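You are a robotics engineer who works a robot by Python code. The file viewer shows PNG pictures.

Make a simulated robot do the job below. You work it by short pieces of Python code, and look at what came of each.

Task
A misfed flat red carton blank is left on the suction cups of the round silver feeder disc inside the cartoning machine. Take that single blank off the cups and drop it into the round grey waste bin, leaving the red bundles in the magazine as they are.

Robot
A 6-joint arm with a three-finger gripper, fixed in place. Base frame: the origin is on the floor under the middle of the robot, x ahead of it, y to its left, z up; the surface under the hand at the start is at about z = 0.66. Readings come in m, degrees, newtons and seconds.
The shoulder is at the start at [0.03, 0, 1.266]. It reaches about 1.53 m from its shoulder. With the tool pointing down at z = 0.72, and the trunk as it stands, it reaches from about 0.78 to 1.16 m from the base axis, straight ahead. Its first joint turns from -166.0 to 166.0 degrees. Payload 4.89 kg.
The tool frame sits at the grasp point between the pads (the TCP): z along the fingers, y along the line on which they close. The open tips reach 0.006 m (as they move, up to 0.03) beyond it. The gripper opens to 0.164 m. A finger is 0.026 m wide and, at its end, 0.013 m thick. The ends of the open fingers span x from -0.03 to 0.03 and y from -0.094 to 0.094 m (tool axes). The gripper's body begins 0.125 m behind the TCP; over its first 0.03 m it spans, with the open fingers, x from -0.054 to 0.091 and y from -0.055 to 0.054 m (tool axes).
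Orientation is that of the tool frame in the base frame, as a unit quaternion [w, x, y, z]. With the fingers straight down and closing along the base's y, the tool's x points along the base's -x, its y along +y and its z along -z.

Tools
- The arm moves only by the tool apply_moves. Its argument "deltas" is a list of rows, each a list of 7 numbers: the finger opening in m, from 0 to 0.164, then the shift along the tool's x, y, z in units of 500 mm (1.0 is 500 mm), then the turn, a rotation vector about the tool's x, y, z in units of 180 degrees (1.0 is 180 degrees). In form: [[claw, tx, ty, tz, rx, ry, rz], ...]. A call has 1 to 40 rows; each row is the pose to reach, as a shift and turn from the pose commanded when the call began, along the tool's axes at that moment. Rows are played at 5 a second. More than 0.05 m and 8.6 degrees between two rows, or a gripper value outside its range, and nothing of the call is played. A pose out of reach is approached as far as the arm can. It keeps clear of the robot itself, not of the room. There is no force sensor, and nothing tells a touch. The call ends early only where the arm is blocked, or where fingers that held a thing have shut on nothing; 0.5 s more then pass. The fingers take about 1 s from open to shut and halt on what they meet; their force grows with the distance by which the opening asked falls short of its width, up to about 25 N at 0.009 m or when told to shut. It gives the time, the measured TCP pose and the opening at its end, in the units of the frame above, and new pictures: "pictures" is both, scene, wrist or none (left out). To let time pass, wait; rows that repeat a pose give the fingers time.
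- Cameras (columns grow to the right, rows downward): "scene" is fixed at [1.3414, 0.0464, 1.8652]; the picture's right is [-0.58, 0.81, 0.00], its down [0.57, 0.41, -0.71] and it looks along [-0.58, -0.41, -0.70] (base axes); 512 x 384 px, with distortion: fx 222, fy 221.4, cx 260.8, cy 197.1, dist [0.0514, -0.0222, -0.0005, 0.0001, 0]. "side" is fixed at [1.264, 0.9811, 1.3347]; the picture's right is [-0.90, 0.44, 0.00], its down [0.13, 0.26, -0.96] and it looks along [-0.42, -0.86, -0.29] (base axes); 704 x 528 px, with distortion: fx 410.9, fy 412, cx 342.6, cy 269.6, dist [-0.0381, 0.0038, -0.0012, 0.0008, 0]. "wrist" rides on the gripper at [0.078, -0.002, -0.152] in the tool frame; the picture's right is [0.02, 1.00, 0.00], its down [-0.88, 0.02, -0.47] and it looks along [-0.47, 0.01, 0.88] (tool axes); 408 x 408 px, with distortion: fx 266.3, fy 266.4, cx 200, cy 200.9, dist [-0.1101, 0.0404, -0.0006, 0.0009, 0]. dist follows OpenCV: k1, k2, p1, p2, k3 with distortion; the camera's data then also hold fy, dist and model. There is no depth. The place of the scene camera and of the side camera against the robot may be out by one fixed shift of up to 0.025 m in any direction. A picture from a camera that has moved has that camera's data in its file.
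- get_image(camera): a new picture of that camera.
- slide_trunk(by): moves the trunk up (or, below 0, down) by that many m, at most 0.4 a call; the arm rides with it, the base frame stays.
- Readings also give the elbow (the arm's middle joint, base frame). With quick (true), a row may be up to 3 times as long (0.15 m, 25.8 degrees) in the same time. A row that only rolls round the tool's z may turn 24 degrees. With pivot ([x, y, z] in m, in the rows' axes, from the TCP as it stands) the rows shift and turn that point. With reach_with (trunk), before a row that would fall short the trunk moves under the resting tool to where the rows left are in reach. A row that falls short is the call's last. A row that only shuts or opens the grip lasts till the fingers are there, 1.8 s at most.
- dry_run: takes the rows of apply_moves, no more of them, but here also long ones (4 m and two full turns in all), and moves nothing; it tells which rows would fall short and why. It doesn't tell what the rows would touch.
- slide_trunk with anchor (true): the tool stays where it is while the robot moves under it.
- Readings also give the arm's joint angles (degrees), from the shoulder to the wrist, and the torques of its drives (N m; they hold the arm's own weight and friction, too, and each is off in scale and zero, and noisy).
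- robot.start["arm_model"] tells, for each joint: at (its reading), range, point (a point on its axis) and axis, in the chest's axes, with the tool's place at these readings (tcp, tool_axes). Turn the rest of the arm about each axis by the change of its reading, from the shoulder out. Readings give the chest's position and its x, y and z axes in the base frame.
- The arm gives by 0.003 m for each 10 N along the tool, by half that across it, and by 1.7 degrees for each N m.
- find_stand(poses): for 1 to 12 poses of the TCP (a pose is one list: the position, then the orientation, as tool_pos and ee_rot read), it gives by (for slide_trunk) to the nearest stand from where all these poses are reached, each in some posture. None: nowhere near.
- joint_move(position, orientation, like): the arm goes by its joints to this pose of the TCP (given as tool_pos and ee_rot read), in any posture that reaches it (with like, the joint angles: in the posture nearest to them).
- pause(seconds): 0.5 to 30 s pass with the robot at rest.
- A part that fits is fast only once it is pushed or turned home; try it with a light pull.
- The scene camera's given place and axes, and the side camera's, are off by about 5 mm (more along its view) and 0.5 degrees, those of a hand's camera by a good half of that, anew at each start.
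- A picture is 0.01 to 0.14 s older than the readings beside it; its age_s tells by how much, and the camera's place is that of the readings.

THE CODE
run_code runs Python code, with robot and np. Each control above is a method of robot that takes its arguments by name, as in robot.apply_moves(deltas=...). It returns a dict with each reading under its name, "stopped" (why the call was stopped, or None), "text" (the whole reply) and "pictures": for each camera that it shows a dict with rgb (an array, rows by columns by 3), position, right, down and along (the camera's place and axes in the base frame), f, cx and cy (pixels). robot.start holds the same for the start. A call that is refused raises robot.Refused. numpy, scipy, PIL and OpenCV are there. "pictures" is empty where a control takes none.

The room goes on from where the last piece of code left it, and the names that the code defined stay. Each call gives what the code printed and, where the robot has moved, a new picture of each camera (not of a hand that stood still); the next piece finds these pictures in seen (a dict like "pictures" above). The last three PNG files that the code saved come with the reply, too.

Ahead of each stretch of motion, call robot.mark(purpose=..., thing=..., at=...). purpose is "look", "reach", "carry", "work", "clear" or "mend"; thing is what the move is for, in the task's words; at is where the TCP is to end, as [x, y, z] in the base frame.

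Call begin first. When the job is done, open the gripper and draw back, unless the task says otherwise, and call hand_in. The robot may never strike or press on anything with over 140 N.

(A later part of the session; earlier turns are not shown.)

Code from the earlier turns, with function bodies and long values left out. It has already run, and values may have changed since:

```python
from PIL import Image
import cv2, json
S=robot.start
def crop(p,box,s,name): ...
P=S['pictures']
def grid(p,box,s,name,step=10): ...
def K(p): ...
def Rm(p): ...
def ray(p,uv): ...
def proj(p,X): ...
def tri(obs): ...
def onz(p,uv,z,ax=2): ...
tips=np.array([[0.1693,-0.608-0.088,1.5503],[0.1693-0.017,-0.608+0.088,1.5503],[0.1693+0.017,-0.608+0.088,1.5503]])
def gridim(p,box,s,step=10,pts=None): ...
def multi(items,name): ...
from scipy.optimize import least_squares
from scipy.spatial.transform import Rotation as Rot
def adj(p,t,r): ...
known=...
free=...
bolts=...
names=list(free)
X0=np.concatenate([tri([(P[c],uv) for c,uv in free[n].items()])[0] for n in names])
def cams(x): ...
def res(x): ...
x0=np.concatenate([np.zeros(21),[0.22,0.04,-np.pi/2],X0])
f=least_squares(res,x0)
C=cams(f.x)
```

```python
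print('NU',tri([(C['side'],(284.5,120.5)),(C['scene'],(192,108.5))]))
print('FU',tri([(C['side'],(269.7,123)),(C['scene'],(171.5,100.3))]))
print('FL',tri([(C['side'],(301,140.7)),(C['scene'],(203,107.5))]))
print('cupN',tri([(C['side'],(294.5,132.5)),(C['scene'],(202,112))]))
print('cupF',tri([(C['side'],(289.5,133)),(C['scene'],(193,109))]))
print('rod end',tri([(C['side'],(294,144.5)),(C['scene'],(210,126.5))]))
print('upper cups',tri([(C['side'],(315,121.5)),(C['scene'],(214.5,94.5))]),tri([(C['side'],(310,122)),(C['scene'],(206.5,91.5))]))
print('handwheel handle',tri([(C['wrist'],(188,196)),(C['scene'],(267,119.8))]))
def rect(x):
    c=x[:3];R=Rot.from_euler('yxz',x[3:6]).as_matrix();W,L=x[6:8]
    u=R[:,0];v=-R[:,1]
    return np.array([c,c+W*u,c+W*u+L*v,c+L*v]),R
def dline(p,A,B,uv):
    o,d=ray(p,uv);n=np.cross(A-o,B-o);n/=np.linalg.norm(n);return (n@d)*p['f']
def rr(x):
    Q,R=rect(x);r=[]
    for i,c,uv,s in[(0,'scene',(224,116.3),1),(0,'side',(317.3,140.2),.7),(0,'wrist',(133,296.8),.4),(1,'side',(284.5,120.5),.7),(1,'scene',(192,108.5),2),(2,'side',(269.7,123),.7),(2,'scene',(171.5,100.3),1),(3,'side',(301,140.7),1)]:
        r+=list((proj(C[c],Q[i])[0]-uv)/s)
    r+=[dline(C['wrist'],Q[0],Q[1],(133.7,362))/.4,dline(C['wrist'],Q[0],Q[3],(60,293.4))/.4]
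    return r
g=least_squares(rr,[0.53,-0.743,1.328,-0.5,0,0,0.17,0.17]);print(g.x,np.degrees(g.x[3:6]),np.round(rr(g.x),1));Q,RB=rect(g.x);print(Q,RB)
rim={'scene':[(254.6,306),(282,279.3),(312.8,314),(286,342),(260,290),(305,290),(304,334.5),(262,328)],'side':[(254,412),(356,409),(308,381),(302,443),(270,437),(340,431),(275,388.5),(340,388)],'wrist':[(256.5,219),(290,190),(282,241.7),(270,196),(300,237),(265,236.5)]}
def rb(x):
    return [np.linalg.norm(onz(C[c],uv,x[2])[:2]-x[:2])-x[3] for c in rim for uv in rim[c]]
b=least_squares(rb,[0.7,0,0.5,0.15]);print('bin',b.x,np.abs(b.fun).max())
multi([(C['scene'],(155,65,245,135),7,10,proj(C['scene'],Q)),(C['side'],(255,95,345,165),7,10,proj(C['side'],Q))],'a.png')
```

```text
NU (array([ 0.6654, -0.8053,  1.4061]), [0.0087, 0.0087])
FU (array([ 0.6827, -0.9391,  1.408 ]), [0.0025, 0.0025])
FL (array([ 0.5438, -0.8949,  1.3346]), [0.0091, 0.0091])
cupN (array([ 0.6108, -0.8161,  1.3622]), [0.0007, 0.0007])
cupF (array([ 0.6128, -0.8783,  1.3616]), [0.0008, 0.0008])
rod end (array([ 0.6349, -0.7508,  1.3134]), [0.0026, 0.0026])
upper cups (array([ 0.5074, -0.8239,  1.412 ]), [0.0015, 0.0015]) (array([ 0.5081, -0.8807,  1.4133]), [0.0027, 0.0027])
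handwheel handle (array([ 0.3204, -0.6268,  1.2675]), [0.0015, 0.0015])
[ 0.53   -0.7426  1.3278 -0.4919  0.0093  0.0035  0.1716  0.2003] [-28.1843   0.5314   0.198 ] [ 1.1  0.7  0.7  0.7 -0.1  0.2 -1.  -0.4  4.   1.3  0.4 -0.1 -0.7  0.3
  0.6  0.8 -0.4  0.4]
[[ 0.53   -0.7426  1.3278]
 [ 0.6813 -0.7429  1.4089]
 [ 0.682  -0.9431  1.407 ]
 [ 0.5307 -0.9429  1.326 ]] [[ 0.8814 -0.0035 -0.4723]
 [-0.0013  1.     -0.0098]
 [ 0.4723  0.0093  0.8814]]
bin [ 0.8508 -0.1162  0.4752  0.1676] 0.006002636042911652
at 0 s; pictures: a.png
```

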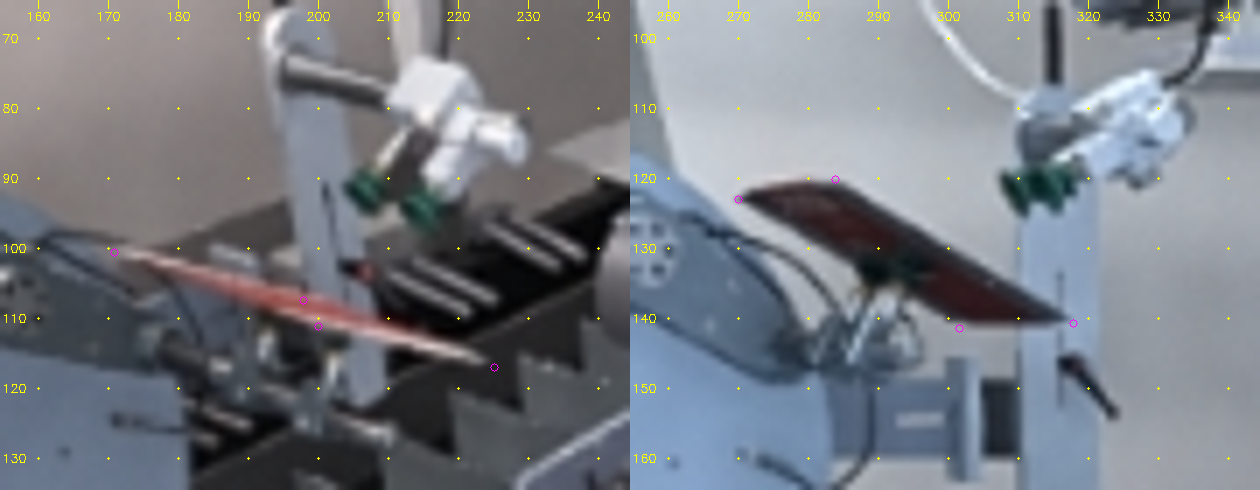

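```python
print('mag wheel',tri([(C['side'],(175,53.5)),(C['scene'],(116.5,118))]))
print('door post foot',tri([(C['side'],(158,343)),(C['scene'],(187,334))]))
print('door handle top',tri([(C['side'],(130,174)),(C['scene'],(143,279))]))
print('bracket',tri([(C['side'],(211,301)),(C['scene'],(209,285))]))
print('other rod end',tri([(C['side'],(221,134.5)),(C['scene'],(153,147))]))
print('table edge',onz(C['wrist'],(255,168),0.66),onz(C['wrist'],(238,290),0.66))
def q2R(q): return Rot.from_quat([q[1],q[2],q[3],q[0]])
def R2q(R): q=R.as_quat(); return [q[3],q[0],q[1],q[2]]
def rows(p0,R0,poses):
    out=[]
    for w,p,R in poses:
        out.append([float(w)]+list(R0.inv().apply(np.array(p)-p0)/0.5)+list((R0.inv()*R).as_rotvec()/np.pi))
    return [[float(v) for v in r] for r in out]
def steps(p0,R0,poses):
    ps=[p0]+[p for _,p,_ in poses];Rs=[R0]+[R for *_,R in poses]
    return max(np.linalg.norm(a-b) for a,b in zip(ps,ps[1:])),max(np.degrees((a.inv()*b).magnitude()) for a,b in zip(Rs,Rs[1:]))
def sm(t): t=np.clip(t,0,1); return t*t*(3-2*t)
def slerp(A,B,t): return A*Rot.from_rotvec((A.inv()*B).as_rotvec()*t)
def bez(Pts,t):
    Pts=[np.array(p,float) for p in Pts]
    while len(Pts)>1: Pts=[a+(b-a)*t for a,b in zip(Pts,Pts[1:])]
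    return Pts[0]
th=np.radians(28.2);u=np.array([np.cos(th),0,np.sin(th)]);n=np.array([-np.sin(th),0,np.cos(th)])
Rg=Rot.from_matrix(np.array([-u,-n,[0,-1,0]]).T)
E=(Q[0]+Q[1])/2
pre=E+np.array([0,0.085,0])
p0=np.array(S['tool_pos']);R0=q2R(S['ee_rot'])
N=20
poses=[(0.1635+(0.05-0.1635)*sm(i/N*1.3),bez([p0,p0+[0.2,0.03,0],pre+[0,0.10,0.0],pre],sm(i/N)),slerp(R0,Rg,sm(i/N*1.08))) for i in range(1,N+1)]
print(E,pre,steps(p0,R0,poses))
for w,p,R in poses: print(round(w,3),p,p-0.297*R.as_matrix()[:,2])
D=rows(p0,R0,poses)
print(robot.dry_run(deltas=D)['text'])
Rd=Rot.from_matrix(np.array([[-1,0,0],[0,1,0],[0,0,-1]]).T)
for z in(0.66,0.6,0.55): print(robot.find_stand(poses=[list(E)+R2q(Rg),[0.851,-0.116,z]+R2q(Rd)])['text'])
```

```text
mag wheel (array([ 1.1046, -0.5263,  1.5913]), [0.0016, 0.0016])
door post foot (array([ 1.2698, -0.3809,  0.6843]), [0.0024, 0.0024])
door handle top (array([ 1.2775, -0.3774,  1.2318]), [0.0005, 0.0005])
bracket (array([ 1.0811, -0.4151,  0.7901]), [0.001, 0.001])
other rod end (array([ 0.9409, -0.7482,  1.3509]), [0.0002, 0.0002])
table edge [ 0.4961 -0.3698  0.66  ] [ 1.2189 -0.3786  0.66  ]
[ 0.6057 -0.7427  1.3684] [ 0.6057 -0.6577  1.3684] (np.float64(0.04553262617378905), np.float64(7.555324160512743))
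0.162 [ 0.1737 -0.6073  1.5563] [ 0.1727 -0.6035  1.8532]
0.158 [ 0.1862 -0.6055  1.5559] [ 0.1825 -0.5907  1.8525]
0.152 [ 0.2061 -0.6027  1.5543] [ 0.1985 -0.5706  1.8495]
0.144 [ 0.2326 -0.5991  1.5506] [ 0.2201 -0.5445  1.8423]
0.135 [ 0.2647 -0.5951  1.544 ] [ 0.2472 -0.5137  1.8291]
0.125 [ 0.3012 -0.591   1.5338] [ 0.2789 -0.4801  1.8084]
0.114 [ 0.3409 -0.5874  1.5199] [ 0.3146 -0.4455  1.7795]
0.103 [ 0.3821 -0.5848  1.5028] [ 0.353  -0.412   1.7427]
0.092 [ 0.4232 -0.5835  1.4832] [ 0.3928 -0.3817  1.699 ]
0.082 [ 0.4625 -0.5841  1.4623] [ 0.4325 -0.3562  1.6504]
0.072 [ 0.4984 -0.5869  1.4414] [ 0.4704 -0.337   1.5994]
0.064 [ 0.5297 -0.592   1.4218] [ 0.5052 -0.3246  1.5488]
0.057 [ 0.5555 -0.5994  1.4047] [ 0.5354 -0.3192  1.5011]
0.053 [ 0.5753 -0.6087  1.3909] [ 0.5603 -0.3199  1.4589]
0.05 [ 0.5894 -0.6193  1.3807] [ 0.5794 -0.3256  1.4239]
0.05 [ 0.5983 -0.6303  1.374 ] [ 0.5927 -0.3343  1.3971]
0.05 [ 0.6031 -0.6408  1.3704] [ 0.601  -0.344   1.3791]
0.05 [ 0.6051 -0.6496  1.3688] [ 0.6049 -0.3526  1.3698]
0.05 [ 0.6056 -0.6556  1.3684] [ 0.6056 -0.3586  1.3684]
0.05 [ 0.6057 -0.6577  1.3684] [ 0.6057 -0.3607  1.3684]
would fall short: row 4, 5, 6, 7, 8, 9, 10, 11, 12, 13, 14, 15, 16, 17, 18, 19, 20 (row 4: the arm would meet the robot's body; short by 0.02 m and 3.0 degrees; another posture of the arm reaches the last pose; with reach_with the robot looks for a place from which the rows are in reach)
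by: 0.0
by: 0.0
by: 0.0
at 0 s; pictures: scene, wrist, side
```

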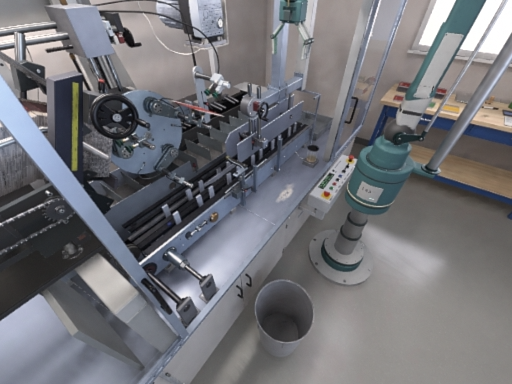

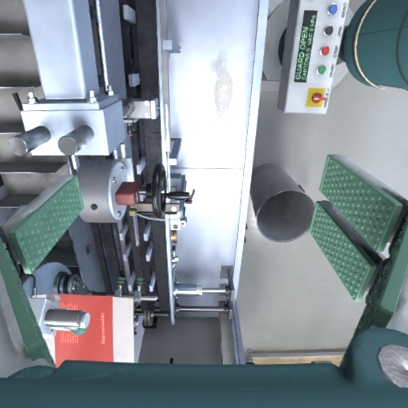

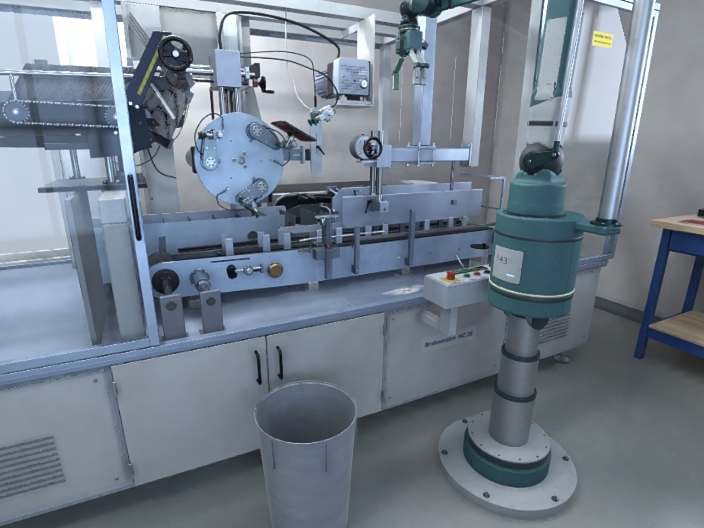

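```python
def ik(p,R,sh=np.array([0.03,0,1.2655])):
    M=R.as_matrix();w=p-0.297*M[:,2]-sh;r=np.hypot(w[0],w[1]);d=np.linalg.norm(w);L1,L2=0.5928,0.6472
    az=np.arctan2(w[1],w[0]);el=np.arctan2(w[2],r)
    a=el+np.arccos((d*d+L1*L1-L2*L2)/(2*d*L1));b=el-np.arccos((d*d+L2*L2-L1*L1)/(2*d*L2))
    f=np.array([np.cos(b)*np.cos(az),np.cos(b)*np.sin(az),np.sin(b)]);s=np.array([-np.sin(az),np.cos(az),0]);dn=np.cross(s,f)
    j5=np.arccos(f@M[:,2]);j4=np.arctan2(M[:,2]@s,M[:,2]@dn)
    ax=np.cross(f,M[:,2]);ax/=np.linalg.norm(ax);j6=np.arctan2(np.cross(ax,M[:,1])@M[:,2],ax@M[:,1])
    return np.degrees([-az,np.pi/2-a,np.pi/2-b,j4,j5,j6]).round(1)
print(ik(p0,R0))
for i in(2,3,19):print(ik(poses[i][1],poses[i][2]))
sh=np.array([0.03,0,1.2655])
def cyl(p,R): w=p-0.297*R.as_matrix()[:,2]-sh; return np.array([np.hypot(w[0],w[1]),np.arctan2(w[1],w[0]),w[2]])
def uncyl(c,R): return sh+np.array([c[0]*np.cos(c[1]),c[0]*np.sin(c[1]),c[2]])+0.297*R.as_matrix()[:,2]
c0=cyl(p0,R0);c1=cyl(pre,Rg)
poses=[]
for i in range(1,N+1):
    t=sm(i/N);R=slerp(R0,Rg,t);poses.append((0.1635+(0.05-0.1635)*sm(i/N*1.3),uncyl(c0+(c1-c0)*t,R),R))
for w,p,R in poses:print(p,ik(p,R))
print(robot.dry_run(deltas=rows(p0,R0,poses))['text'])
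```

```text
[ 77.1  -2.3  90.4   0.   89.6 -77.2]
[ 73.6  -5.1  90.6  -0.3  83.1 -72.1]
[ 70.7  -6.8  91.   -1.2  78.2 -68.1]
[  32.1   21.2  134.  -113.5   67.6   77. ]
[ 0.1737 -0.6109  1.5528] [ 76.8  -2.2  90.7   0.   88.6 -76.7]
[ 0.1862 -0.6191  1.543 ] [ 75.8  -2.1  91.6  -0.   85.8 -75.3]
[ 0.2057 -0.6317  1.5282] [ 74.4  -1.9  93.   -0.2  81.5 -73.1]
[ 0.2312 -0.6476  1.5099] [ 72.4  -1.5  94.9  -0.8  75.7 -70.1]
[ 0.2613 -0.6656  1.4896] [ 70.1  -0.9  97.2  -2.   68.8 -66.2]
[ 0.2949 -0.6844  1.4688] [ 67.4  -0.2  99.8  -4.2  61.  -61.2]
[ 0.3306 -0.7025  1.4487] [ 64.4   0.8 102.6  -7.9  52.8 -54.8]
[ 0.3671 -0.7186  1.4305] [ 61.2   2.  105.7 -13.9  44.6 -46. ]
[ 0.4033 -0.7314  1.4148] [ 57.9   3.4 108.9 -23.6  37.1 -33.7]
[ 0.4381 -0.7399  1.4019] [ 54.6   5.1 112.3 -38.2  31.6 -16.4]
[ 0.4705 -0.7434  1.3919] [ 51.2   7.  115.6 -57.3  29.3   5.2]
[ 0.4998 -0.7418  1.3845] [ 47.9   9.  118.8 -76.2  31.   26.6]
[ 0.5257 -0.7353  1.3792] [ 44.8  11.1 121.9 -90.7  35.6  43.5]
[ 0.5478 -0.7246  1.3756] [  41.8   13.3  124.8 -100.2   41.9   55.2]
[ 0.5661 -0.711   1.3731] [  39.1   15.3  127.4 -106.    48.4   63.2]
[ 0.5806 -0.696   1.3713] [  36.8   17.2  129.7 -109.5   54.6   68.7]
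[ 0.5917 -0.6815  1.3701] [  34.8   18.8  131.5 -111.6   59.9   72.5]
[ 0.5995 -0.6692  1.3692] [  33.3   20.1  132.9 -112.8   64.    75. ]
[ 0.6041 -0.6608  1.3686] [  32.4   20.9  133.7 -113.4   66.6   76.5]
[ 0.6057 -0.6577  1.3684] [  32.1   21.2  134.  -113.5   67.6   77. ]
every row is in reach
at 0 s; pictures: scene, wrist, side
```

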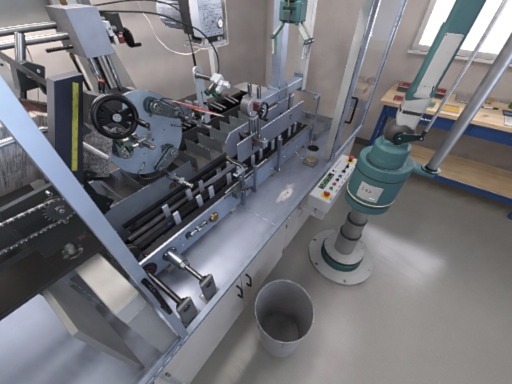

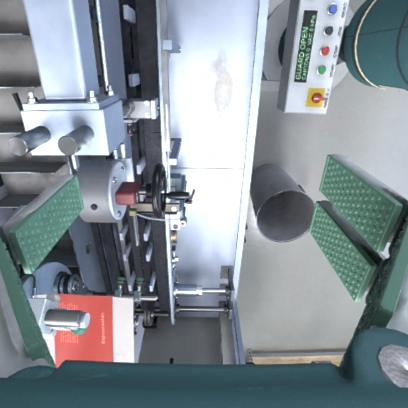

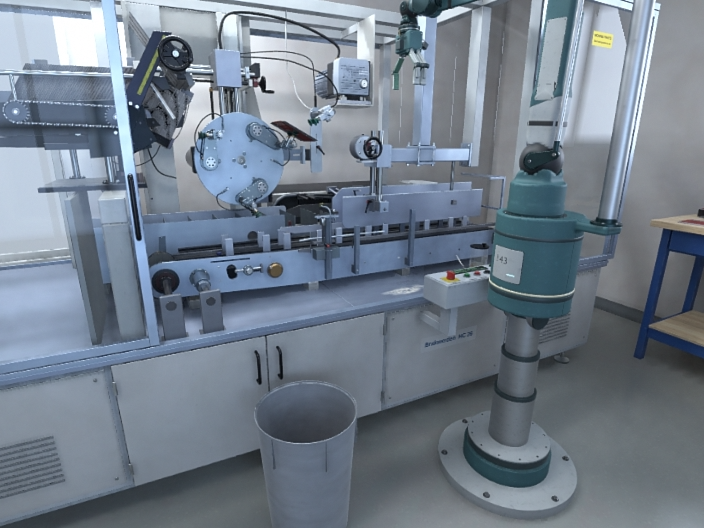

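```python
N=24
def mk(lag,bul):
    ps=[]
    for i in range(1,N+1):
        s=i/N
        p=bez([p0,p0+[0.22,0.0,0],pre+[0,0.075,0.02],pre],sm(s))
        t=sm((s-lag)/(1-lag))
        R=Rot.from_rotvec([0,np.radians(bul)*np.sin(np.pi*t),0])*slerp(R0,Rg,t)
        ps.append((0.1635+(0.05-0.1635)*sm(s*1.5),p,R))
    return ps
poses=mk(0.15,5)
for w,p,R in poses:print(round(w,3),p,ik(p,R),'cam',p+R.apply([0.078,0,-0.152]))
print(steps(p0,R0,poses))
print(robot.dry_run(deltas=rows(p0,R0,poses))['text'])
```

```text
0.162 [ 0.1726 -0.608   1.5563] [ 76.8  -2.2  90.4   0.   89.6 -76.9] cam [ 0.0946 -0.6082  1.7083]
0.159 [ 0.1823 -0.608   1.5561] [ 75.9  -2.   90.4   0.   89.6 -76.1] cam [ 0.1043 -0.6081  1.7081]
0.153 [ 0.1976 -0.6079  1.5554] [ 74.6  -1.6  90.5   0.   89.5 -74.7] cam [ 0.1196 -0.608   1.7074]
0.146 [ 0.218  -0.6076  1.5537] [ 72.8  -1.1  90.7  -0.   89.2 -72.9] cam [ 0.14   -0.6075  1.7057]
0.137 [ 0.2429 -0.6072  1.5504] [ 70.5  -0.9  91.   -0.3  87.9 -70.3] cam [ 0.1646 -0.6038  1.7023]
0.128 [ 0.2713 -0.6066  1.5452] [ 67.8  -1.   91.5  -1.1  85.3 -67. ] cam [ 0.1928 -0.5967  1.6966]
0.117 [ 0.3027 -0.6059  1.5378] [ 64.7  -1.3  92.2  -2.5  81.7 -63. ] cam [ 0.2236 -0.5866  1.688 ]
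0.107 [ 0.336  -0.6051  1.5279] [ 61.2  -1.7  93.4  -4.7  77.1 -58.1] cam [ 0.2565 -0.5741  1.676 ]
0.096 [ 0.3703 -0.6044  1.5159] [ 57.4  -2.   94.9  -7.9  71.8 -52.4] cam [ 0.2904 -0.5599  1.6601]
0.086 [ 0.4047 -0.604   1.5018] [ 53.5  -2.1  97.  -12.4  66.  -45.6] cam [ 0.3243 -0.5446  1.6404]
0.076 [ 0.4382 -0.604   1.4863] [ 49.5  -1.9  99.5 -18.4  60.2 -37.5] cam [ 0.3573 -0.5294  1.6169]
0.068 [ 0.47   -0.6047  1.4698] [ 45.8  -1.3 102.4 -26.1  54.6 -27.9] cam [ 0.3884 -0.5149  1.5901]
0.06 [ 0.4992 -0.6064  1.4531] [ 42.3  -0.2 105.8 -35.7  49.8 -16.4] cam [ 0.4169 -0.5021  1.5606]
0.055 [ 0.5252 -0.609   1.4369] [ 39.3   1.3 109.4 -47.2  46.2  -3.1] cam [ 0.4422 -0.4917  1.5294]
0.051 [ 0.5474 -0.6127  1.4218] [ 36.8   3.3 113.3 -59.9  44.6  11.4] cam [ 0.4641 -0.4842  1.4976]
0.05 [ 0.5658 -0.6174  1.4082] [ 34.9   5.6 117.2 -72.6  44.9  26. ] cam [ 0.4826 -0.4799  1.4663]
0.05 [ 0.5801 -0.6231  1.3967] [ 33.5   8.3 120.9 -84.1  47.1  39.3] cam [ 0.4978 -0.4788  1.4366]
0.05 [ 0.5906 -0.6294  1.3874] [ 32.6  11.  124.3 -93.4  50.5  50.5] cam [ 0.5099 -0.4805  1.4097]
0.05 [ 0.5978 -0.6361  1.3802] [  32.    13.7  127.3 -100.5   54.6   59.3] cam [ 0.5193 -0.4845  1.3862]
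0.05 [ 0.6022 -0.6427  1.3751] [  31.8   16.1  129.7 -105.7   58.7   66. ] cam [ 0.5264 -0.4898  1.3666]
0.05 [ 0.6045 -0.6486  1.3717] [  31.8   18.2  131.6 -109.3   62.3   70.9] cam [ 0.5313 -0.4956  1.3514]
0.05 [ 0.6054 -0.6534  1.3697] [  31.9   19.8  133.  -111.7   65.1   74.3] cam [ 0.5345 -0.5008  1.3404]
0.05 [ 0.6057 -0.6566  1.3687] [  32.    20.8  133.8 -113.1   66.9   76.3] cam [ 0.5364 -0.5044  1.3338]
0.05 [ 0.6057 -0.6577  1.3684] [  32.1   21.2  134.  -113.5   67.6   77. ] cam [ 0.5369 -0.5057  1.3315]
(np.float64(0.03716016397790439), np.float64(6.8779447397295845))
every row is in reach
at 0 s; pictures: scene, wrist, side
```

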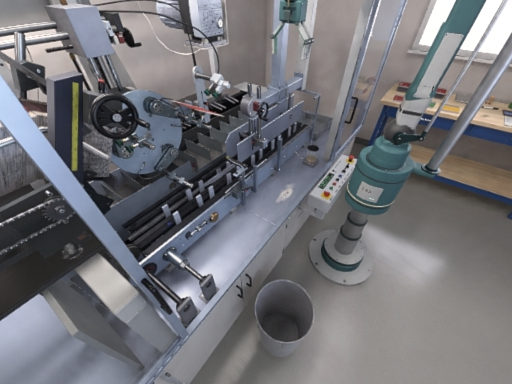

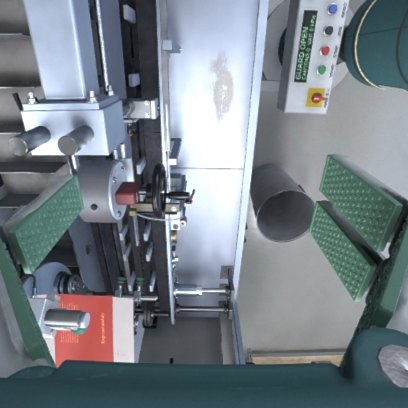

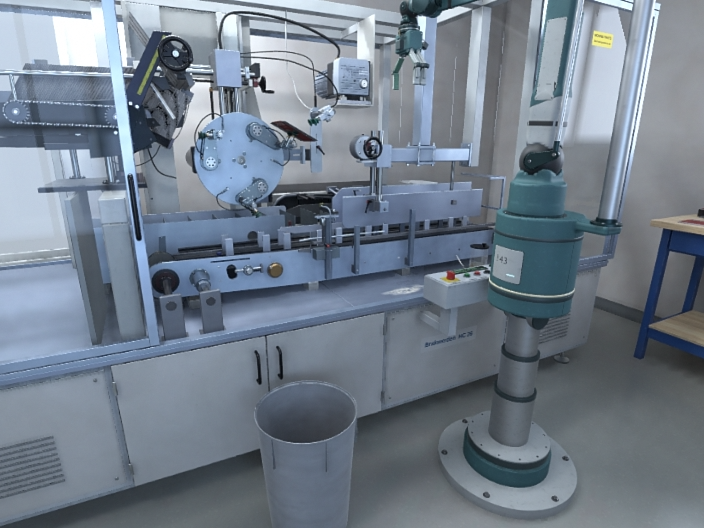

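```python
robot.mark(purpose="reach",thing="misfed red carton blank",at=[float(v) for v in pre])
r=robot.apply_moves(deltas=rows(p0,R0,poses))
print(r['text'])
```

```text
clock: 5.1
tool_pos: [0.6068, -0.6587, 1.3694]
ee_rot: [0.173, 0.171, 0.687, -0.684]
gripper_width: 0.0513
joint angles: [32.1, 24.7, 0.0, 142.6, -89.8, 57.9, 28.0]
joint torques: [-2.67, -41.3, -1.52, -17.39, -2.3, -0.23, 0.1]
elbow: [0.2394, -0.1305, 1.8042]
joints allow a turn about the tool's z of: [140.0, -200.0]
trunk travel left (down, up): [-0.313, 0.077]
chest position: [0.0003, 0.0005, 1.2655]
chest axes: [[1.0, 0.0, 0.0], [0.0, 1.0, 0.0], [0.0, 0.0, 1.0]]
at 5 s; pictures: scene, wrist, side
```

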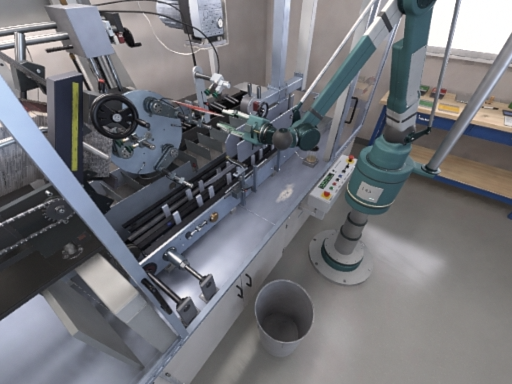

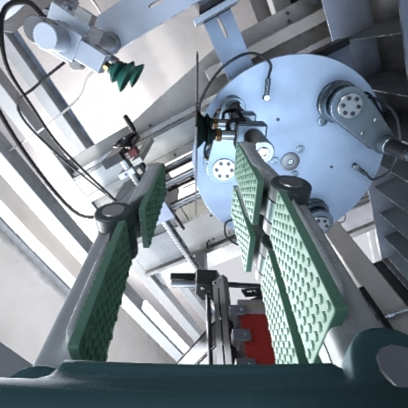

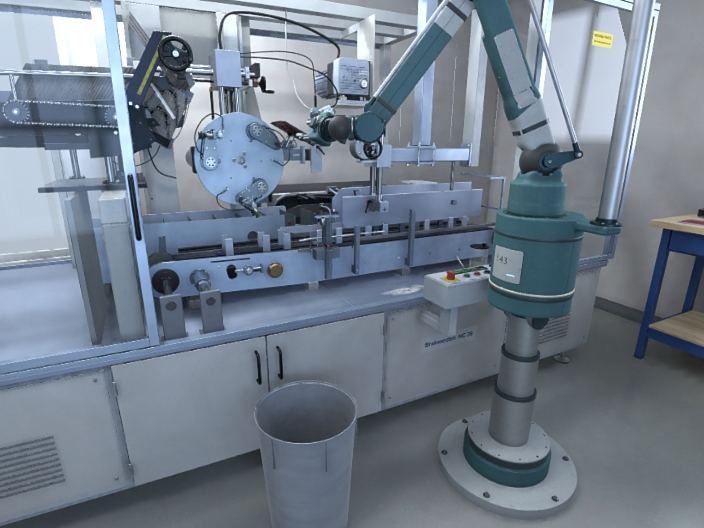

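```python
W1=seen['wrist'];S1=dict(seen)
p1=np.array(r['tool_pos']);R1=q2R(r['ee_rot'])
print(R1.as_matrix(), np.degrees((Rg.inv()*R1).as_rotvec()))
def wadj(W,R): 
    T=R*R0.inv(); return adj(W,T.apply(f.x[12:15]),T.apply(f.x[15:18]))
W1c=wadj(W1,R1)
pts=np.vstack([Q,[[0.6108,-0.8161,1.3622],[0.6349,-0.7508,1.3134],[0.4451,-0.7808,1.4494]]])
print(proj(W1,pts),proj(W1c,pts))
tp=[p1+R1.apply(v) for v in[(0.013,-0.0256,0.03),(-0.013,-0.0256,0.03),(0.03,0.0256,0.03),(-0.03,0.0256,0.03)]]
print(proj(W1c,tp))
multi([(W1,(130,35,300,275),5,10,proj(W1c,np.vstack([pts,tp])))],'a.png')
def cc(k,s): q=dict(C[k]);q['rgb']=s[k]['rgb'];return q
multi([(cc('scene',S1),(155,65,325,175),5),(cc('side',S1),(255,85,405,175),5)],'b.png')
```

```text
[[-0.8815  0.4721  0.0038]
 [-0.0017  0.0048 -1.    ]
 [-0.4721 -0.8815 -0.0034]] [-0.2754 -0.098  -0.0292]
[[201.3994  48.837 ]
 [197.3032 229.4503]
 [199.1358 163.8066]
 [201.7274  54.5479]
 [205.7014 134.3028]
 [264.0105 151.0626]
 [ 40.6916  29.4716]] [[203.7696  50.6859]
 [199.6268 227.7217]
 [200.477  163.2737]
 [202.9122  55.2641]
 [207.4337 134.1407]
 [265.054  150.4736]
 [ 45.7278  31.886 ]]
[[167.4582 158.9731]
 [168.645  190.5057]
 [238.3377 137.7444]
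 [232.0866 210.3457]]
at 5 s; pictures: a.png, b.png
```

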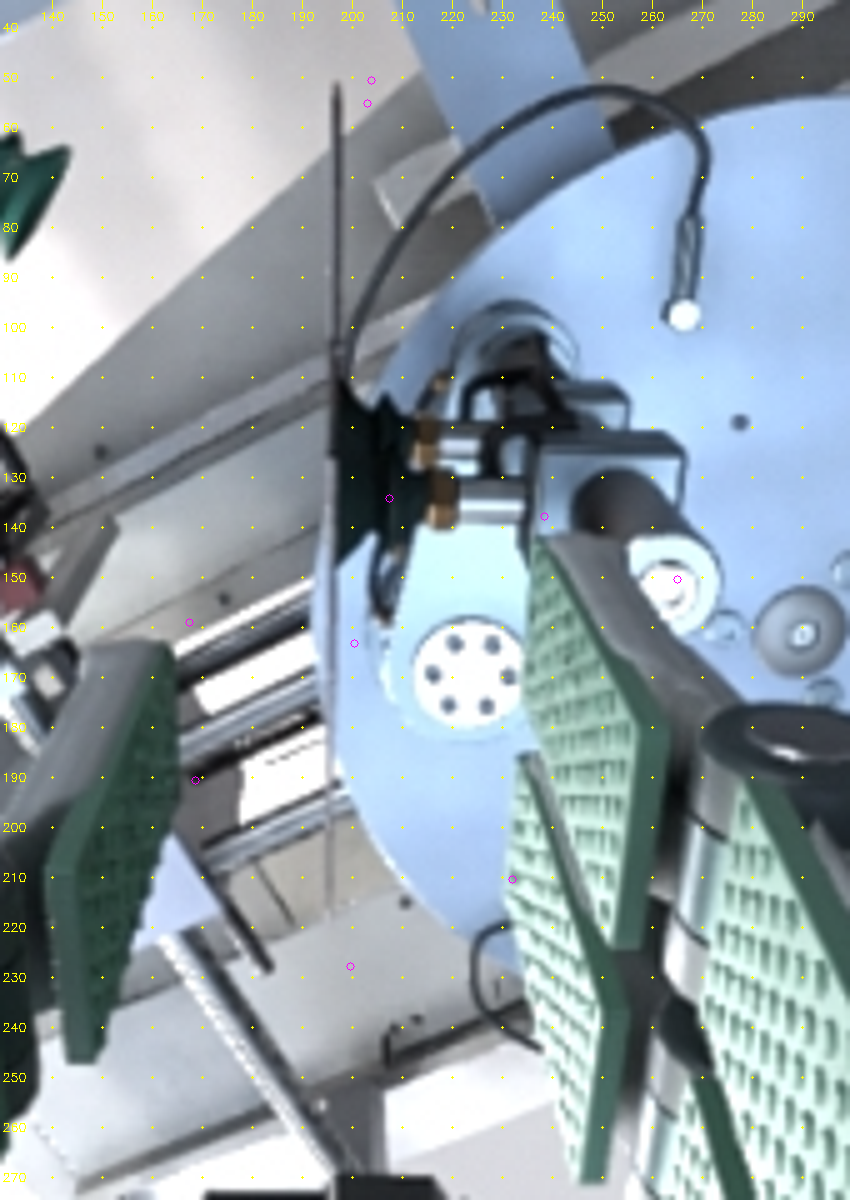

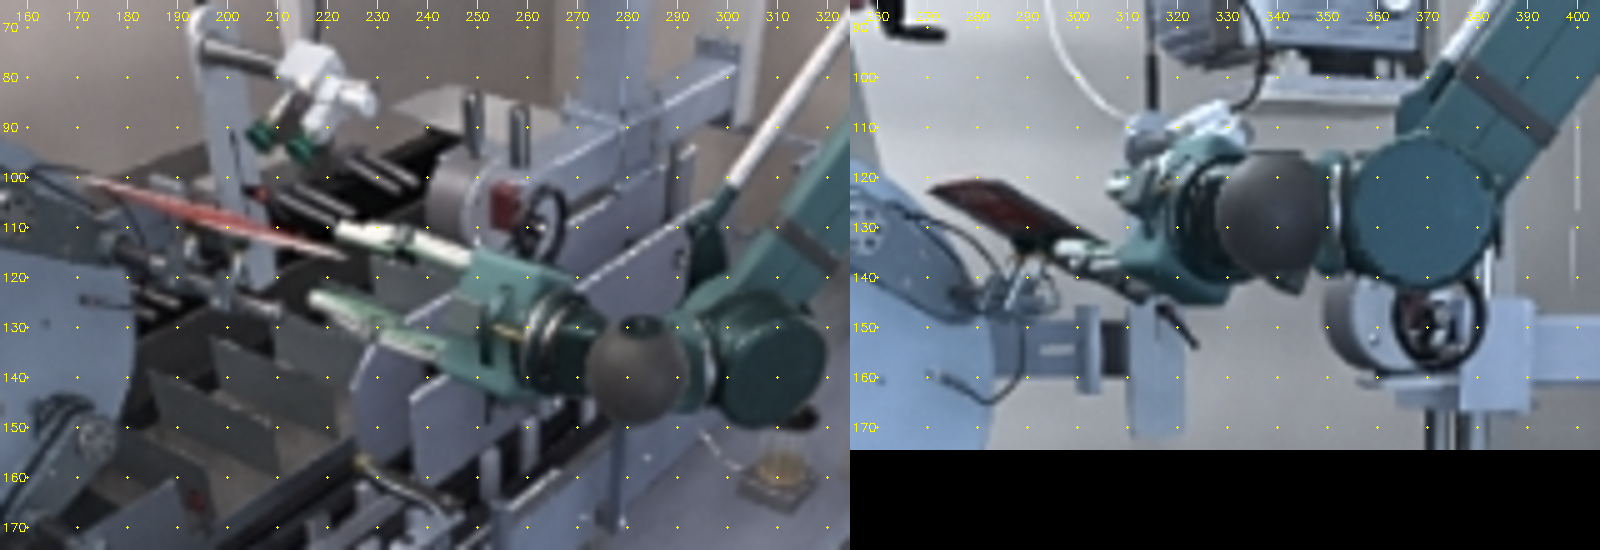

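```python
print(tri([(P['wrist'],(133,296.8)),(W1,(196.7,51)),(C['side'],(317.3,140.2))]))
print(tri([(C['wrist'],(133,296.8)),(W1,(196.7,51)),(C['side'],(317.3,140.2)),(C['scene'],(224,116.3))]))
print('near cup nut',tri([(W1,(218,134.5)),(C['scene'],(202.3,115.3)),(C['side'],(293,135.5))]))
print('rod end',tri([(W1,(264,151.5)),(C['side'],(294,144.5)),(C['scene'],(210,126.5))]))
for uv in[(196.7,52),(196.7,80),(196.4,105),(195.6,170),(195.4,200),(195.3,217)]:
    X=onz(W1,uv,-0.743,1);print(uv,X,R1.inv().apply(X-p1))
for uv in[(164,163.5),(165.5,194),(236,142),(230.5,213)]:
    o,d=ray(W1,uv);o=R1.inv().apply(o-p1);d=R1.inv().apply(d);print('tip',o+d*(0.028-o[2])/d[2])
```

```text
(array([ 0.5302, -0.7395,  1.329 ]), [0.0046, 0.0029, 0.0034])
(array([ 0.5309, -0.7451,  1.3301]), [0.0036, 0.0021, 0.0007, 0.0031])
near cup nut (array([ 0.6175, -0.8122,  1.3492]), [0.001, 0.001, 0.0015])
rod end (array([ 0.6351, -0.7506,  1.3135]), [0.0001, 0.0026, 0.0026])
(196.7, 52) [ 0.5304 -0.743   1.3322] [ 0.0851 -0.0037  0.0841]
(196.7, 80) [ 0.5492 -0.743   1.3418] [ 0.0639 -0.0033  0.0842]
(196.4, 105) [ 0.5671 -0.743   1.3513] [ 0.0437 -0.0032  0.0842]
(195.6, 170) [ 0.62   -0.743   1.3793] [-0.0161 -0.0029  0.0843]
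(195.4, 200) [ 0.6486 -0.743   1.3943] [-0.0485 -0.0026  0.0844]
(195.3, 217) [ 0.6665 -0.743   1.4036] [-0.0686 -0.0024  0.0844]
tip [ 0.0107 -0.0251  0.028 ]
tip [-0.0139 -0.0249  0.028 ]
tip [0.0276 0.0254 0.028 ]
tip [-0.0295  0.0258  0.028 ]
at 5 s; pictures: none, as the robot has not moved
```

```python
G=pre+0.003*n+np.array([0,-0.093,0])
robot.mark(purpose="reach",thing="misfed red carton blank",at=[float(v) for v in G])
N=6
poses=[(0.05-0.018*sm(i/N*1.5),pre+(G-pre)*sm(i/N),Rg) for i in range(1,N+1)]
r=robot.apply_moves(deltas=rows(pre,Rg,poses),pictures='wrist');print(r['text'])
crop(r['pictures']['wrist'],(80,40,330,340),4,'a.png')
```

```text
clock: 7.1
tool_pos: [0.6049, -0.7517, 1.3736]
ee_rot: [0.17, 0.173, 0.687, -0.685]
gripper_width: 0.0313
joint angles: [38.2, 28.0, 0.0, 139.5, -89.7, 52.0, 27.9]
joint torques: [-2.49, -44.88, -1.53, -17.69, -1.97, -0.36, 0.1]
elbow: [0.2495, -0.1725, 1.7895]
joints allow a turn about the tool's z of: [140.0, -200.0]
trunk travel left (down, up): [-0.313, 0.077]
chest position: [0.0003, 0.0005, 1.2655]
chest axes: [[1.0, 0.0, 0.0], [0.0, 1.0, 0.0], [0.0, 0.0, 1.0]]
at 7 s; pictures: scene, wrist, side, a.png
```

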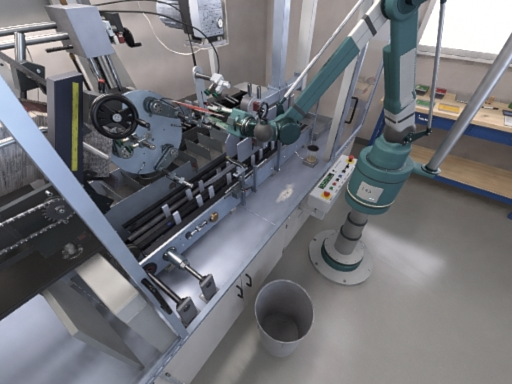

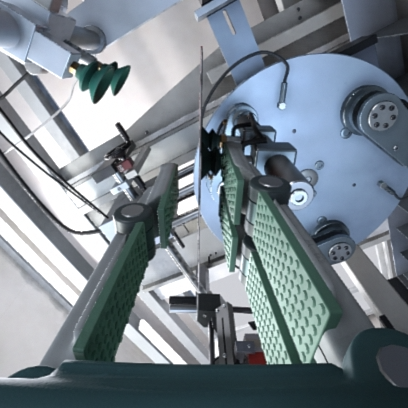

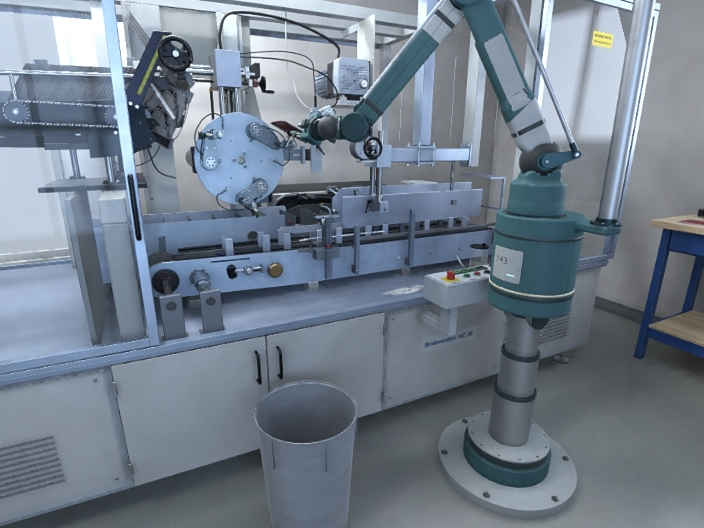

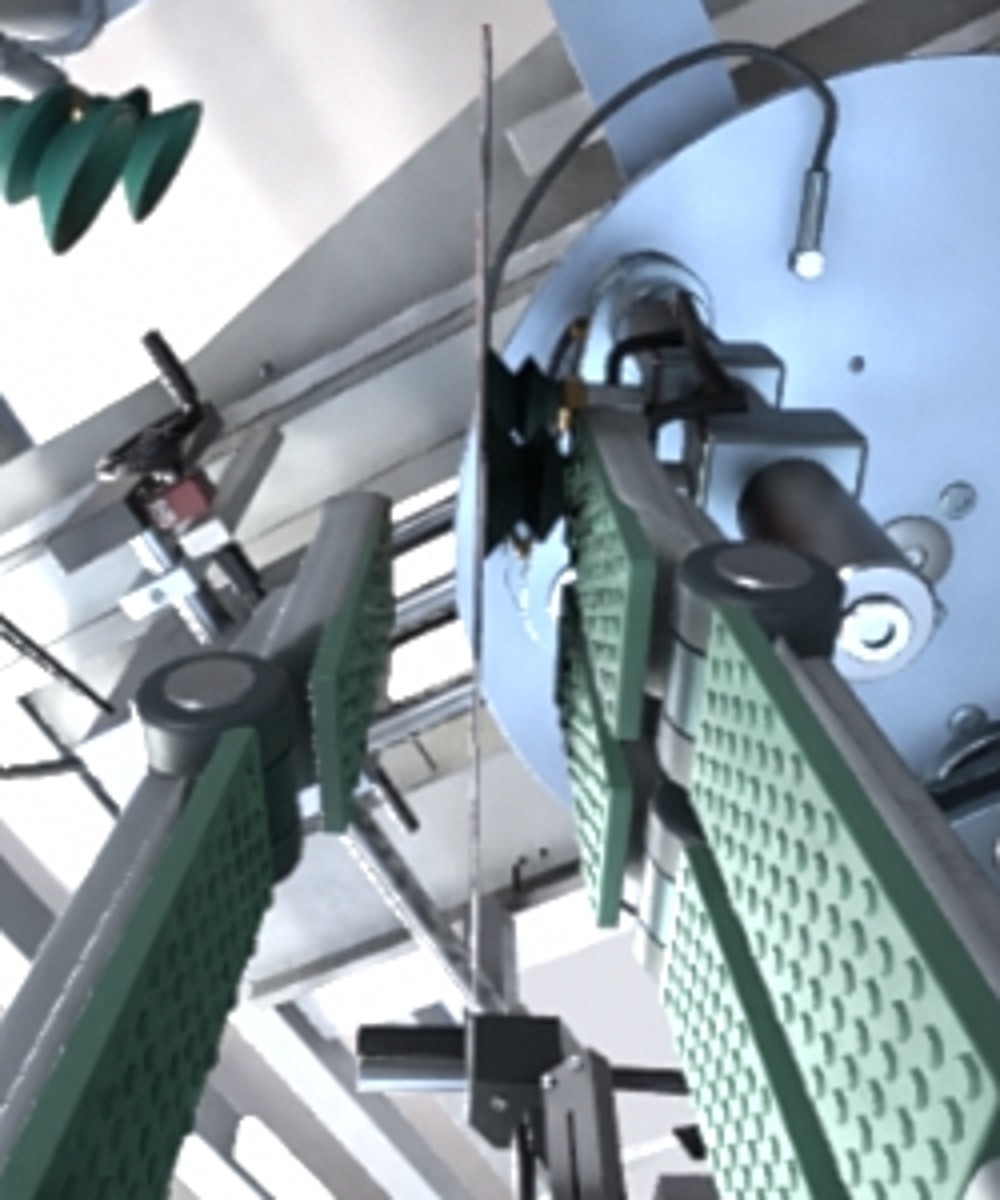

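```python
r=robot.apply_moves(deltas=[[0,0,0,0,0,0,0]],pictures='wrist');print(r['text'])
crop(r['pictures']['wrist'],(80,40,330,340),4,'a.png')
```

```text
clock: 8.1
tool_pos: [0.6049, -0.7518, 1.3736]
ee_rot: [0.17, 0.173, 0.687, -0.685]
gripper_width: 0.001
joint angles: [38.3, 28.0, 0.0, 139.5, -89.7, 52.0, 27.9]
joint torques: [-2.03, -45.5, -1.99, -18.35, -2.09, -0.29, 0.06]
elbow: [0.2494, -0.1712, 1.7877]
joints allow a turn about the tool's z of: [140.0, -200.0]
trunk travel left (down, up): [-0.313, 0.077]
chest position: [0.0003, 0.0005, 1.2655]
chest axes: [[1.0, 0.0, 0.0], [0.0, 1.0, 0.0], [0.0, 0.0, 1.0]]
at 8 s; pictures: scene, wrist, side, a.png
```

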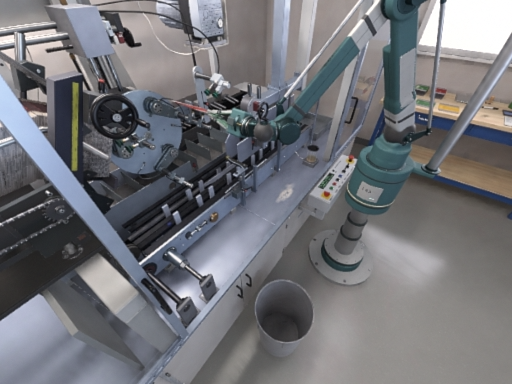

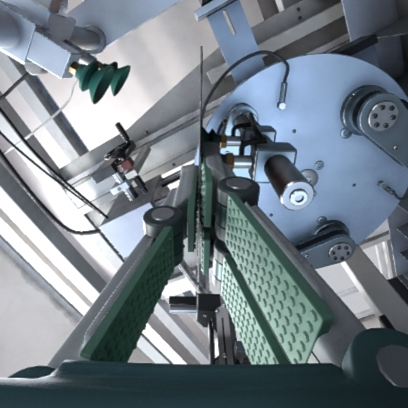

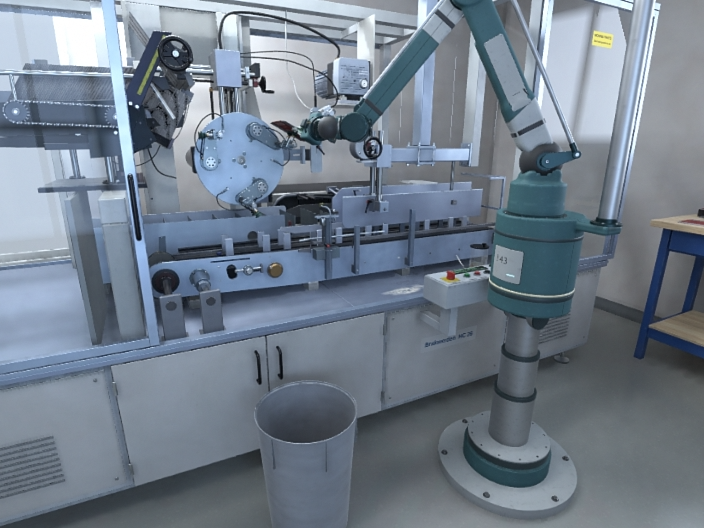

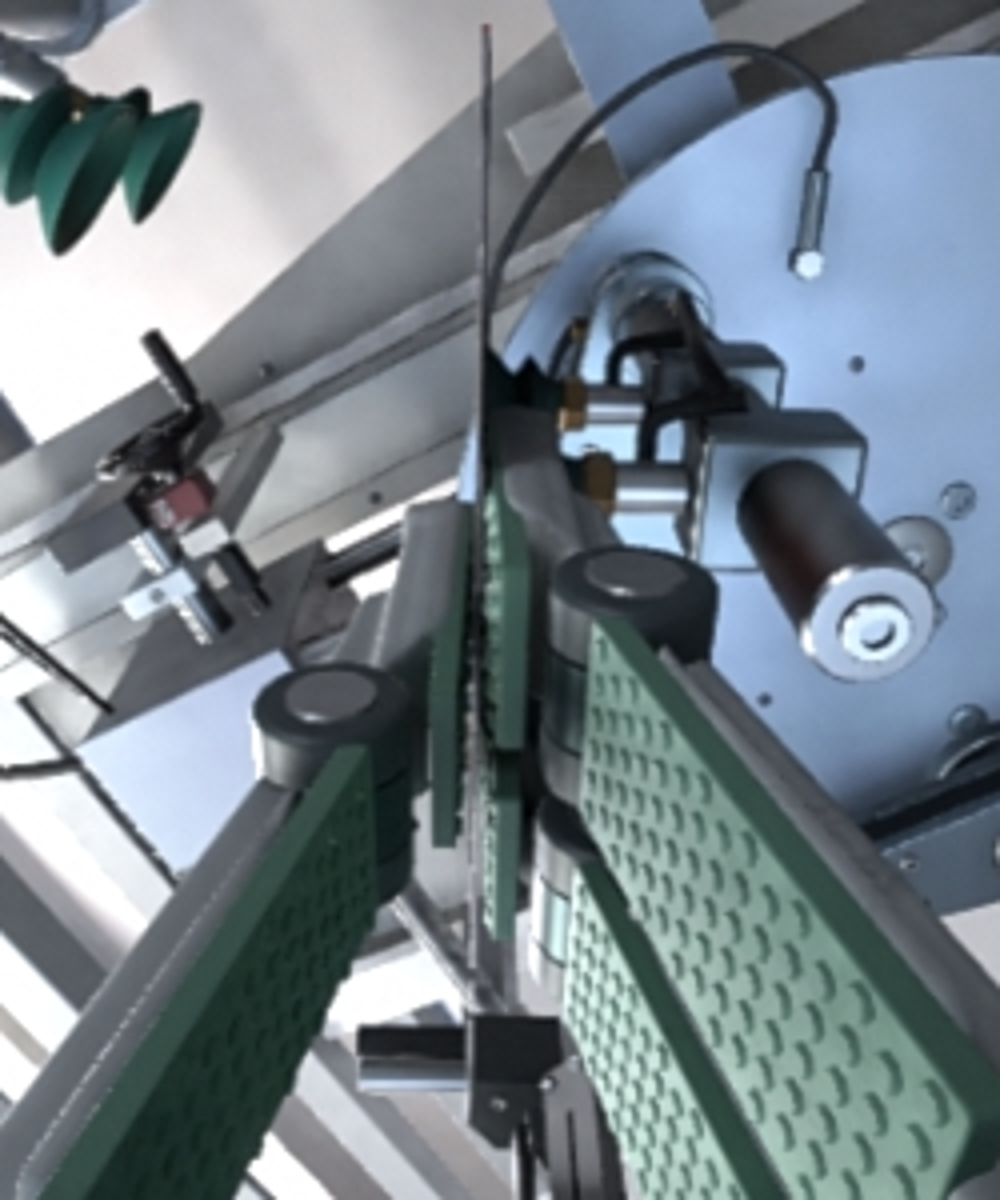

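```python
L=G+0.022*n
Rb=Rot.from_rotvec([np.pi/2,0,0])*Rg
B=np.array([0.851,-0.116,0.57])
def carry(N=36):
    w0=L-0.297*Rg.as_matrix()[:,2];w1=B+[0,0,0.297]
    ts=np.linspace(0,1,600);ps=[];Rs=[]
    for t in ts:
        w=bez([w0,w0+[0,0.17,0],w0+[0.0,0.31,0.0],[w1[0],w1[1]-0.0,1.40],[w1[0],w1[1],1.2],w1],t)
        R=slerp(Rg,Rb,sm((t-0.3)/0.55));ps.append(w+0.297*R.as_matrix()[:,2]);Rs.append(R)
    ps=np.array(ps)
    d=np.hypot(np.linalg.norm(np.diff(ps,axis=0),axis=1)/0.05,np.array([np.degrees((a.inv()*b).magnitude()) for a,b in zip(Rs,Rs[1:])])/12)
    s=np.r_[0,np.cumsum(d)];s/=s[-1]
    v=np.array([min(1,(i+0.6)/5,(N-i-0.4)/5) for i in range(N)]);q=np.cumsum(v)/v.sum()
    idx=[min(len(s)-1,int(np.searchsorted(s,x))) for x in q]
    return [(0.0,ps[i],Rs[i]) for i in idx]
cp=carry()
for w,p,R in cp:print(p,'far corners',p+R.apply([0.086,0,0.193]),p+R.apply([-0.086,0,0.193]))
print(steps(L,Rg,cp))
print(robot.dry_run(deltas=rows(G,Rg,[(0,L,Rg)]+cp))['text'])
```

```text
[ 0.5939 -0.7451  1.3904] far corners [ 0.5181 -0.9381  1.3498] [ 0.6697 -0.9381  1.431 ]
[ 0.5939 -0.731   1.3904] far corners [ 0.5181 -0.924   1.3498] [ 0.6697 -0.924   1.431 ]
[ 0.5941 -0.7104  1.3904] far corners [ 0.5183 -0.9034  1.3498] [ 0.6699 -0.9034  1.431 ]
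[ 0.5953 -0.6797  1.3904] far corners [ 0.5195 -0.8727  1.3498] [ 0.6711 -0.8727  1.431 ]
[ 0.5992 -0.6418  1.3903] far corners [ 0.5234 -0.8348  1.3496] [ 0.675  -0.8348  1.4309]
[ 0.6079 -0.6011  1.3896] far corners [ 0.5321 -0.7941  1.349 ] [ 0.6836 -0.7941  1.4302]
[ 0.6229 -0.5617  1.3875] far corners [ 0.5471 -0.7547  1.3469] [ 0.6987 -0.7547  1.4282]
[ 0.6437 -0.5273  1.3809] far corners [ 0.5679 -0.72    1.3388] [ 0.7195 -0.7206  1.4201]
[ 0.6628 -0.5039  1.3563] far corners [ 0.587  -0.6935  1.3021] [ 0.7386 -0.6993  1.3831]
[ 0.678  -0.4867  1.3267] far corners [ 0.6022 -0.6713  1.2574] [ 0.7538 -0.6836  1.3377]
[ 0.691  -0.4713  1.2967] far corners [ 0.6152 -0.6496  1.2124] [ 0.7668 -0.6685  1.2914]
[ 0.7036 -0.4548  1.2645] far corners [ 0.6278 -0.6248  1.1645] [ 0.7794 -0.6507  1.2416]
[ 0.7148 -0.4384  1.2339] far corners [ 0.639  -0.5991  1.1197] [ 0.7906 -0.6316  1.1942]
[ 0.7253 -0.4211  1.2041] far corners [ 0.6495 -0.5716  1.0766] [ 0.801  -0.6102  1.1481]
[ 0.7357 -0.4019  1.1735] far corners [ 0.6599 -0.5405  1.0332] [ 0.8115 -0.5853  1.101 ]
[ 0.7452 -0.3824  1.1451] far corners [ 0.6694 -0.5087  0.9936] [ 0.821  -0.5591  1.0574]
[ 0.7546 -0.3615  1.1169] far corners [ 0.6788 -0.4744  0.9551] [ 0.8304 -0.5301  1.0144]
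[ 0.7638 -0.3393  1.0892] far corners [ 0.688  -0.438   0.9184] [ 0.8396 -0.4985  0.9726]
[ 0.7728 -0.3162  1.0623] far corners [ 0.697  -0.4     0.8837] [ 0.8486 -0.4648  0.9326]
[ 0.7814 -0.2925  1.0364] far corners [ 0.7056 -0.361   0.8514] [ 0.8572 -0.4298  0.8948]
[ 0.7896 -0.2687  1.0116] far corners [ 0.7138 -0.322   0.8217] [ 0.8654 -0.394   0.8593]
[ 0.7981 -0.2433  0.986 ] far corners [ 0.7223 -0.2804  0.7923] [ 0.8739 -0.3553  0.8237]
[ 0.8066 -0.217   0.9598] far corners [ 0.7308 -0.2375  0.7636] [ 0.8824 -0.3148  0.7885]
[ 0.8144 -0.1925  0.9346] far corners [ 0.7386 -0.1977  0.7374] [ 0.8902 -0.2768  0.7563]
[ 0.8224 -0.1677  0.9066] far corners [ 0.7466 -0.1574  0.7096] [ 0.8982 -0.2377  0.7222]
[ 0.8298 -0.1459  0.8769] far corners [ 0.754  -0.1222  0.6811] [ 0.9056 -0.2032  0.6882]
[ 0.8367 -0.1281  0.8428] far corners [ 0.7609 -0.0938  0.6485] [ 0.9125 -0.175   0.6512]
[ 0.8426 -0.118   0.8025] far corners [ 0.7668 -0.0778  0.6094] [ 0.9184 -0.1591  0.6095]
[ 0.8465 -0.1167  0.7608] far corners [ 0.7707 -0.076   0.5678] [ 0.9223 -0.1573  0.5678]
[ 0.849  -0.1163  0.7182] far corners [ 0.7732 -0.0756  0.5252] [ 0.9248 -0.1569  0.5252]
[ 0.8503 -0.1161  0.6775] far corners [ 0.7745 -0.0755  0.4845] [ 0.926  -0.1567  0.4845]
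[ 0.8508 -0.116   0.6397] far corners [ 0.775  -0.0754  0.4467] [ 0.9266 -0.1567  0.4467]
[ 0.851  -0.116   0.6082] far corners [ 0.7752 -0.0754  0.4152] [ 0.9268 -0.1566  0.4152]
[ 0.851  -0.116   0.5865] far corners [ 0.7752 -0.0754  0.3935] [ 0.9268 -0.1566  0.3935]
[ 0.851  -0.116   0.5728] far corners [ 0.7752 -0.0754  0.3798] [ 0.9268 -0.1566  0.3798]
[ 0.851 -0.116  0.57 ] far corners [ 0.7752 -0.0754  0.377 ] [ 0.9268 -0.1566  0.377 ]
(np.float64(0.04270555576647686), np.float64(5.139937670720618))
every row is in reach
at 8 s; pictures: scene, wrist, side
```

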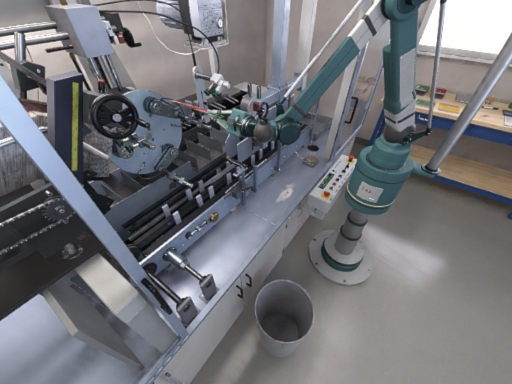

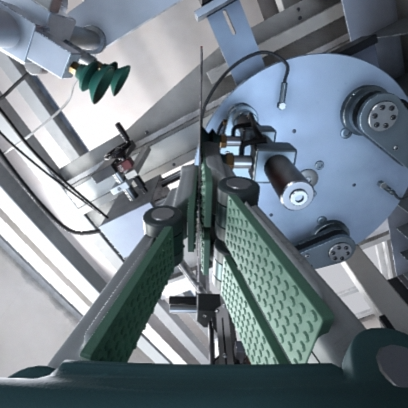

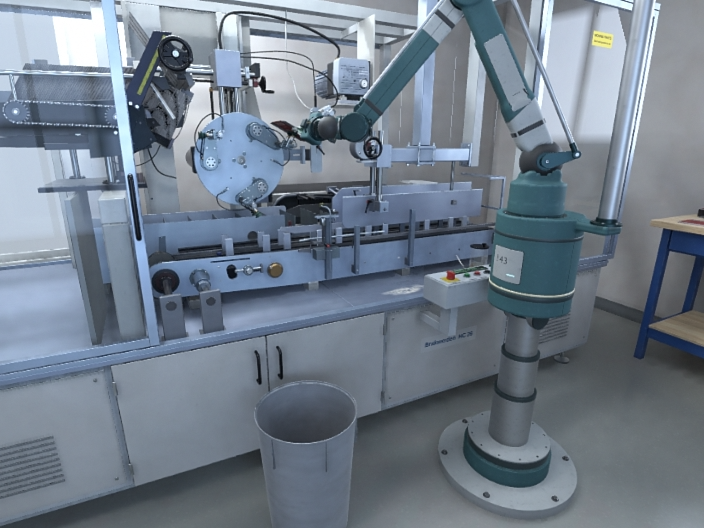

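```python
robot.mark(purpose="work",thing="misfed red carton blank, off the suction cups",at=[float(v) for v in L])
poses=[(0.0,G+(L-G)*sm(i/5),Rg) for i in range(1,6)]
r=robot.apply_moves(deltas=rows(G,Rg,poses),pictures='wrist');print(r['text'])
crop(r['pictures']['wrist'],(80,20,330,320),4,'a.png')
```

```text
clock: 9.6
tool_pos: [0.5942, -0.7519, 1.3904]
ee_rot: [-0.169, -0.172, -0.685, 0.688]
gripper_width: 0.001
joint angles: [38.7, 26.1, 0.0, 138.3, -90.3, 51.4, 28.2]
joint torques: [-2.02, -45.15, -2.0, -18.13, -2.13, -0.2, 0.03]
elbow: [0.2348, -0.1636, 1.8005]
joints allow a turn about the tool's z of: [140.0, -200.0]
trunk travel left (down, up): [-0.313, 0.077]
chest position: [0.0004, 0.0004, 1.2654]
chest axes: [[1.0, 0.0, -0.0001], [0.0, 1.0, 0.0001], [0.0001, -0.0001, 1.0]]
at 10 s; pictures: scene, wrist, side, a.png
```

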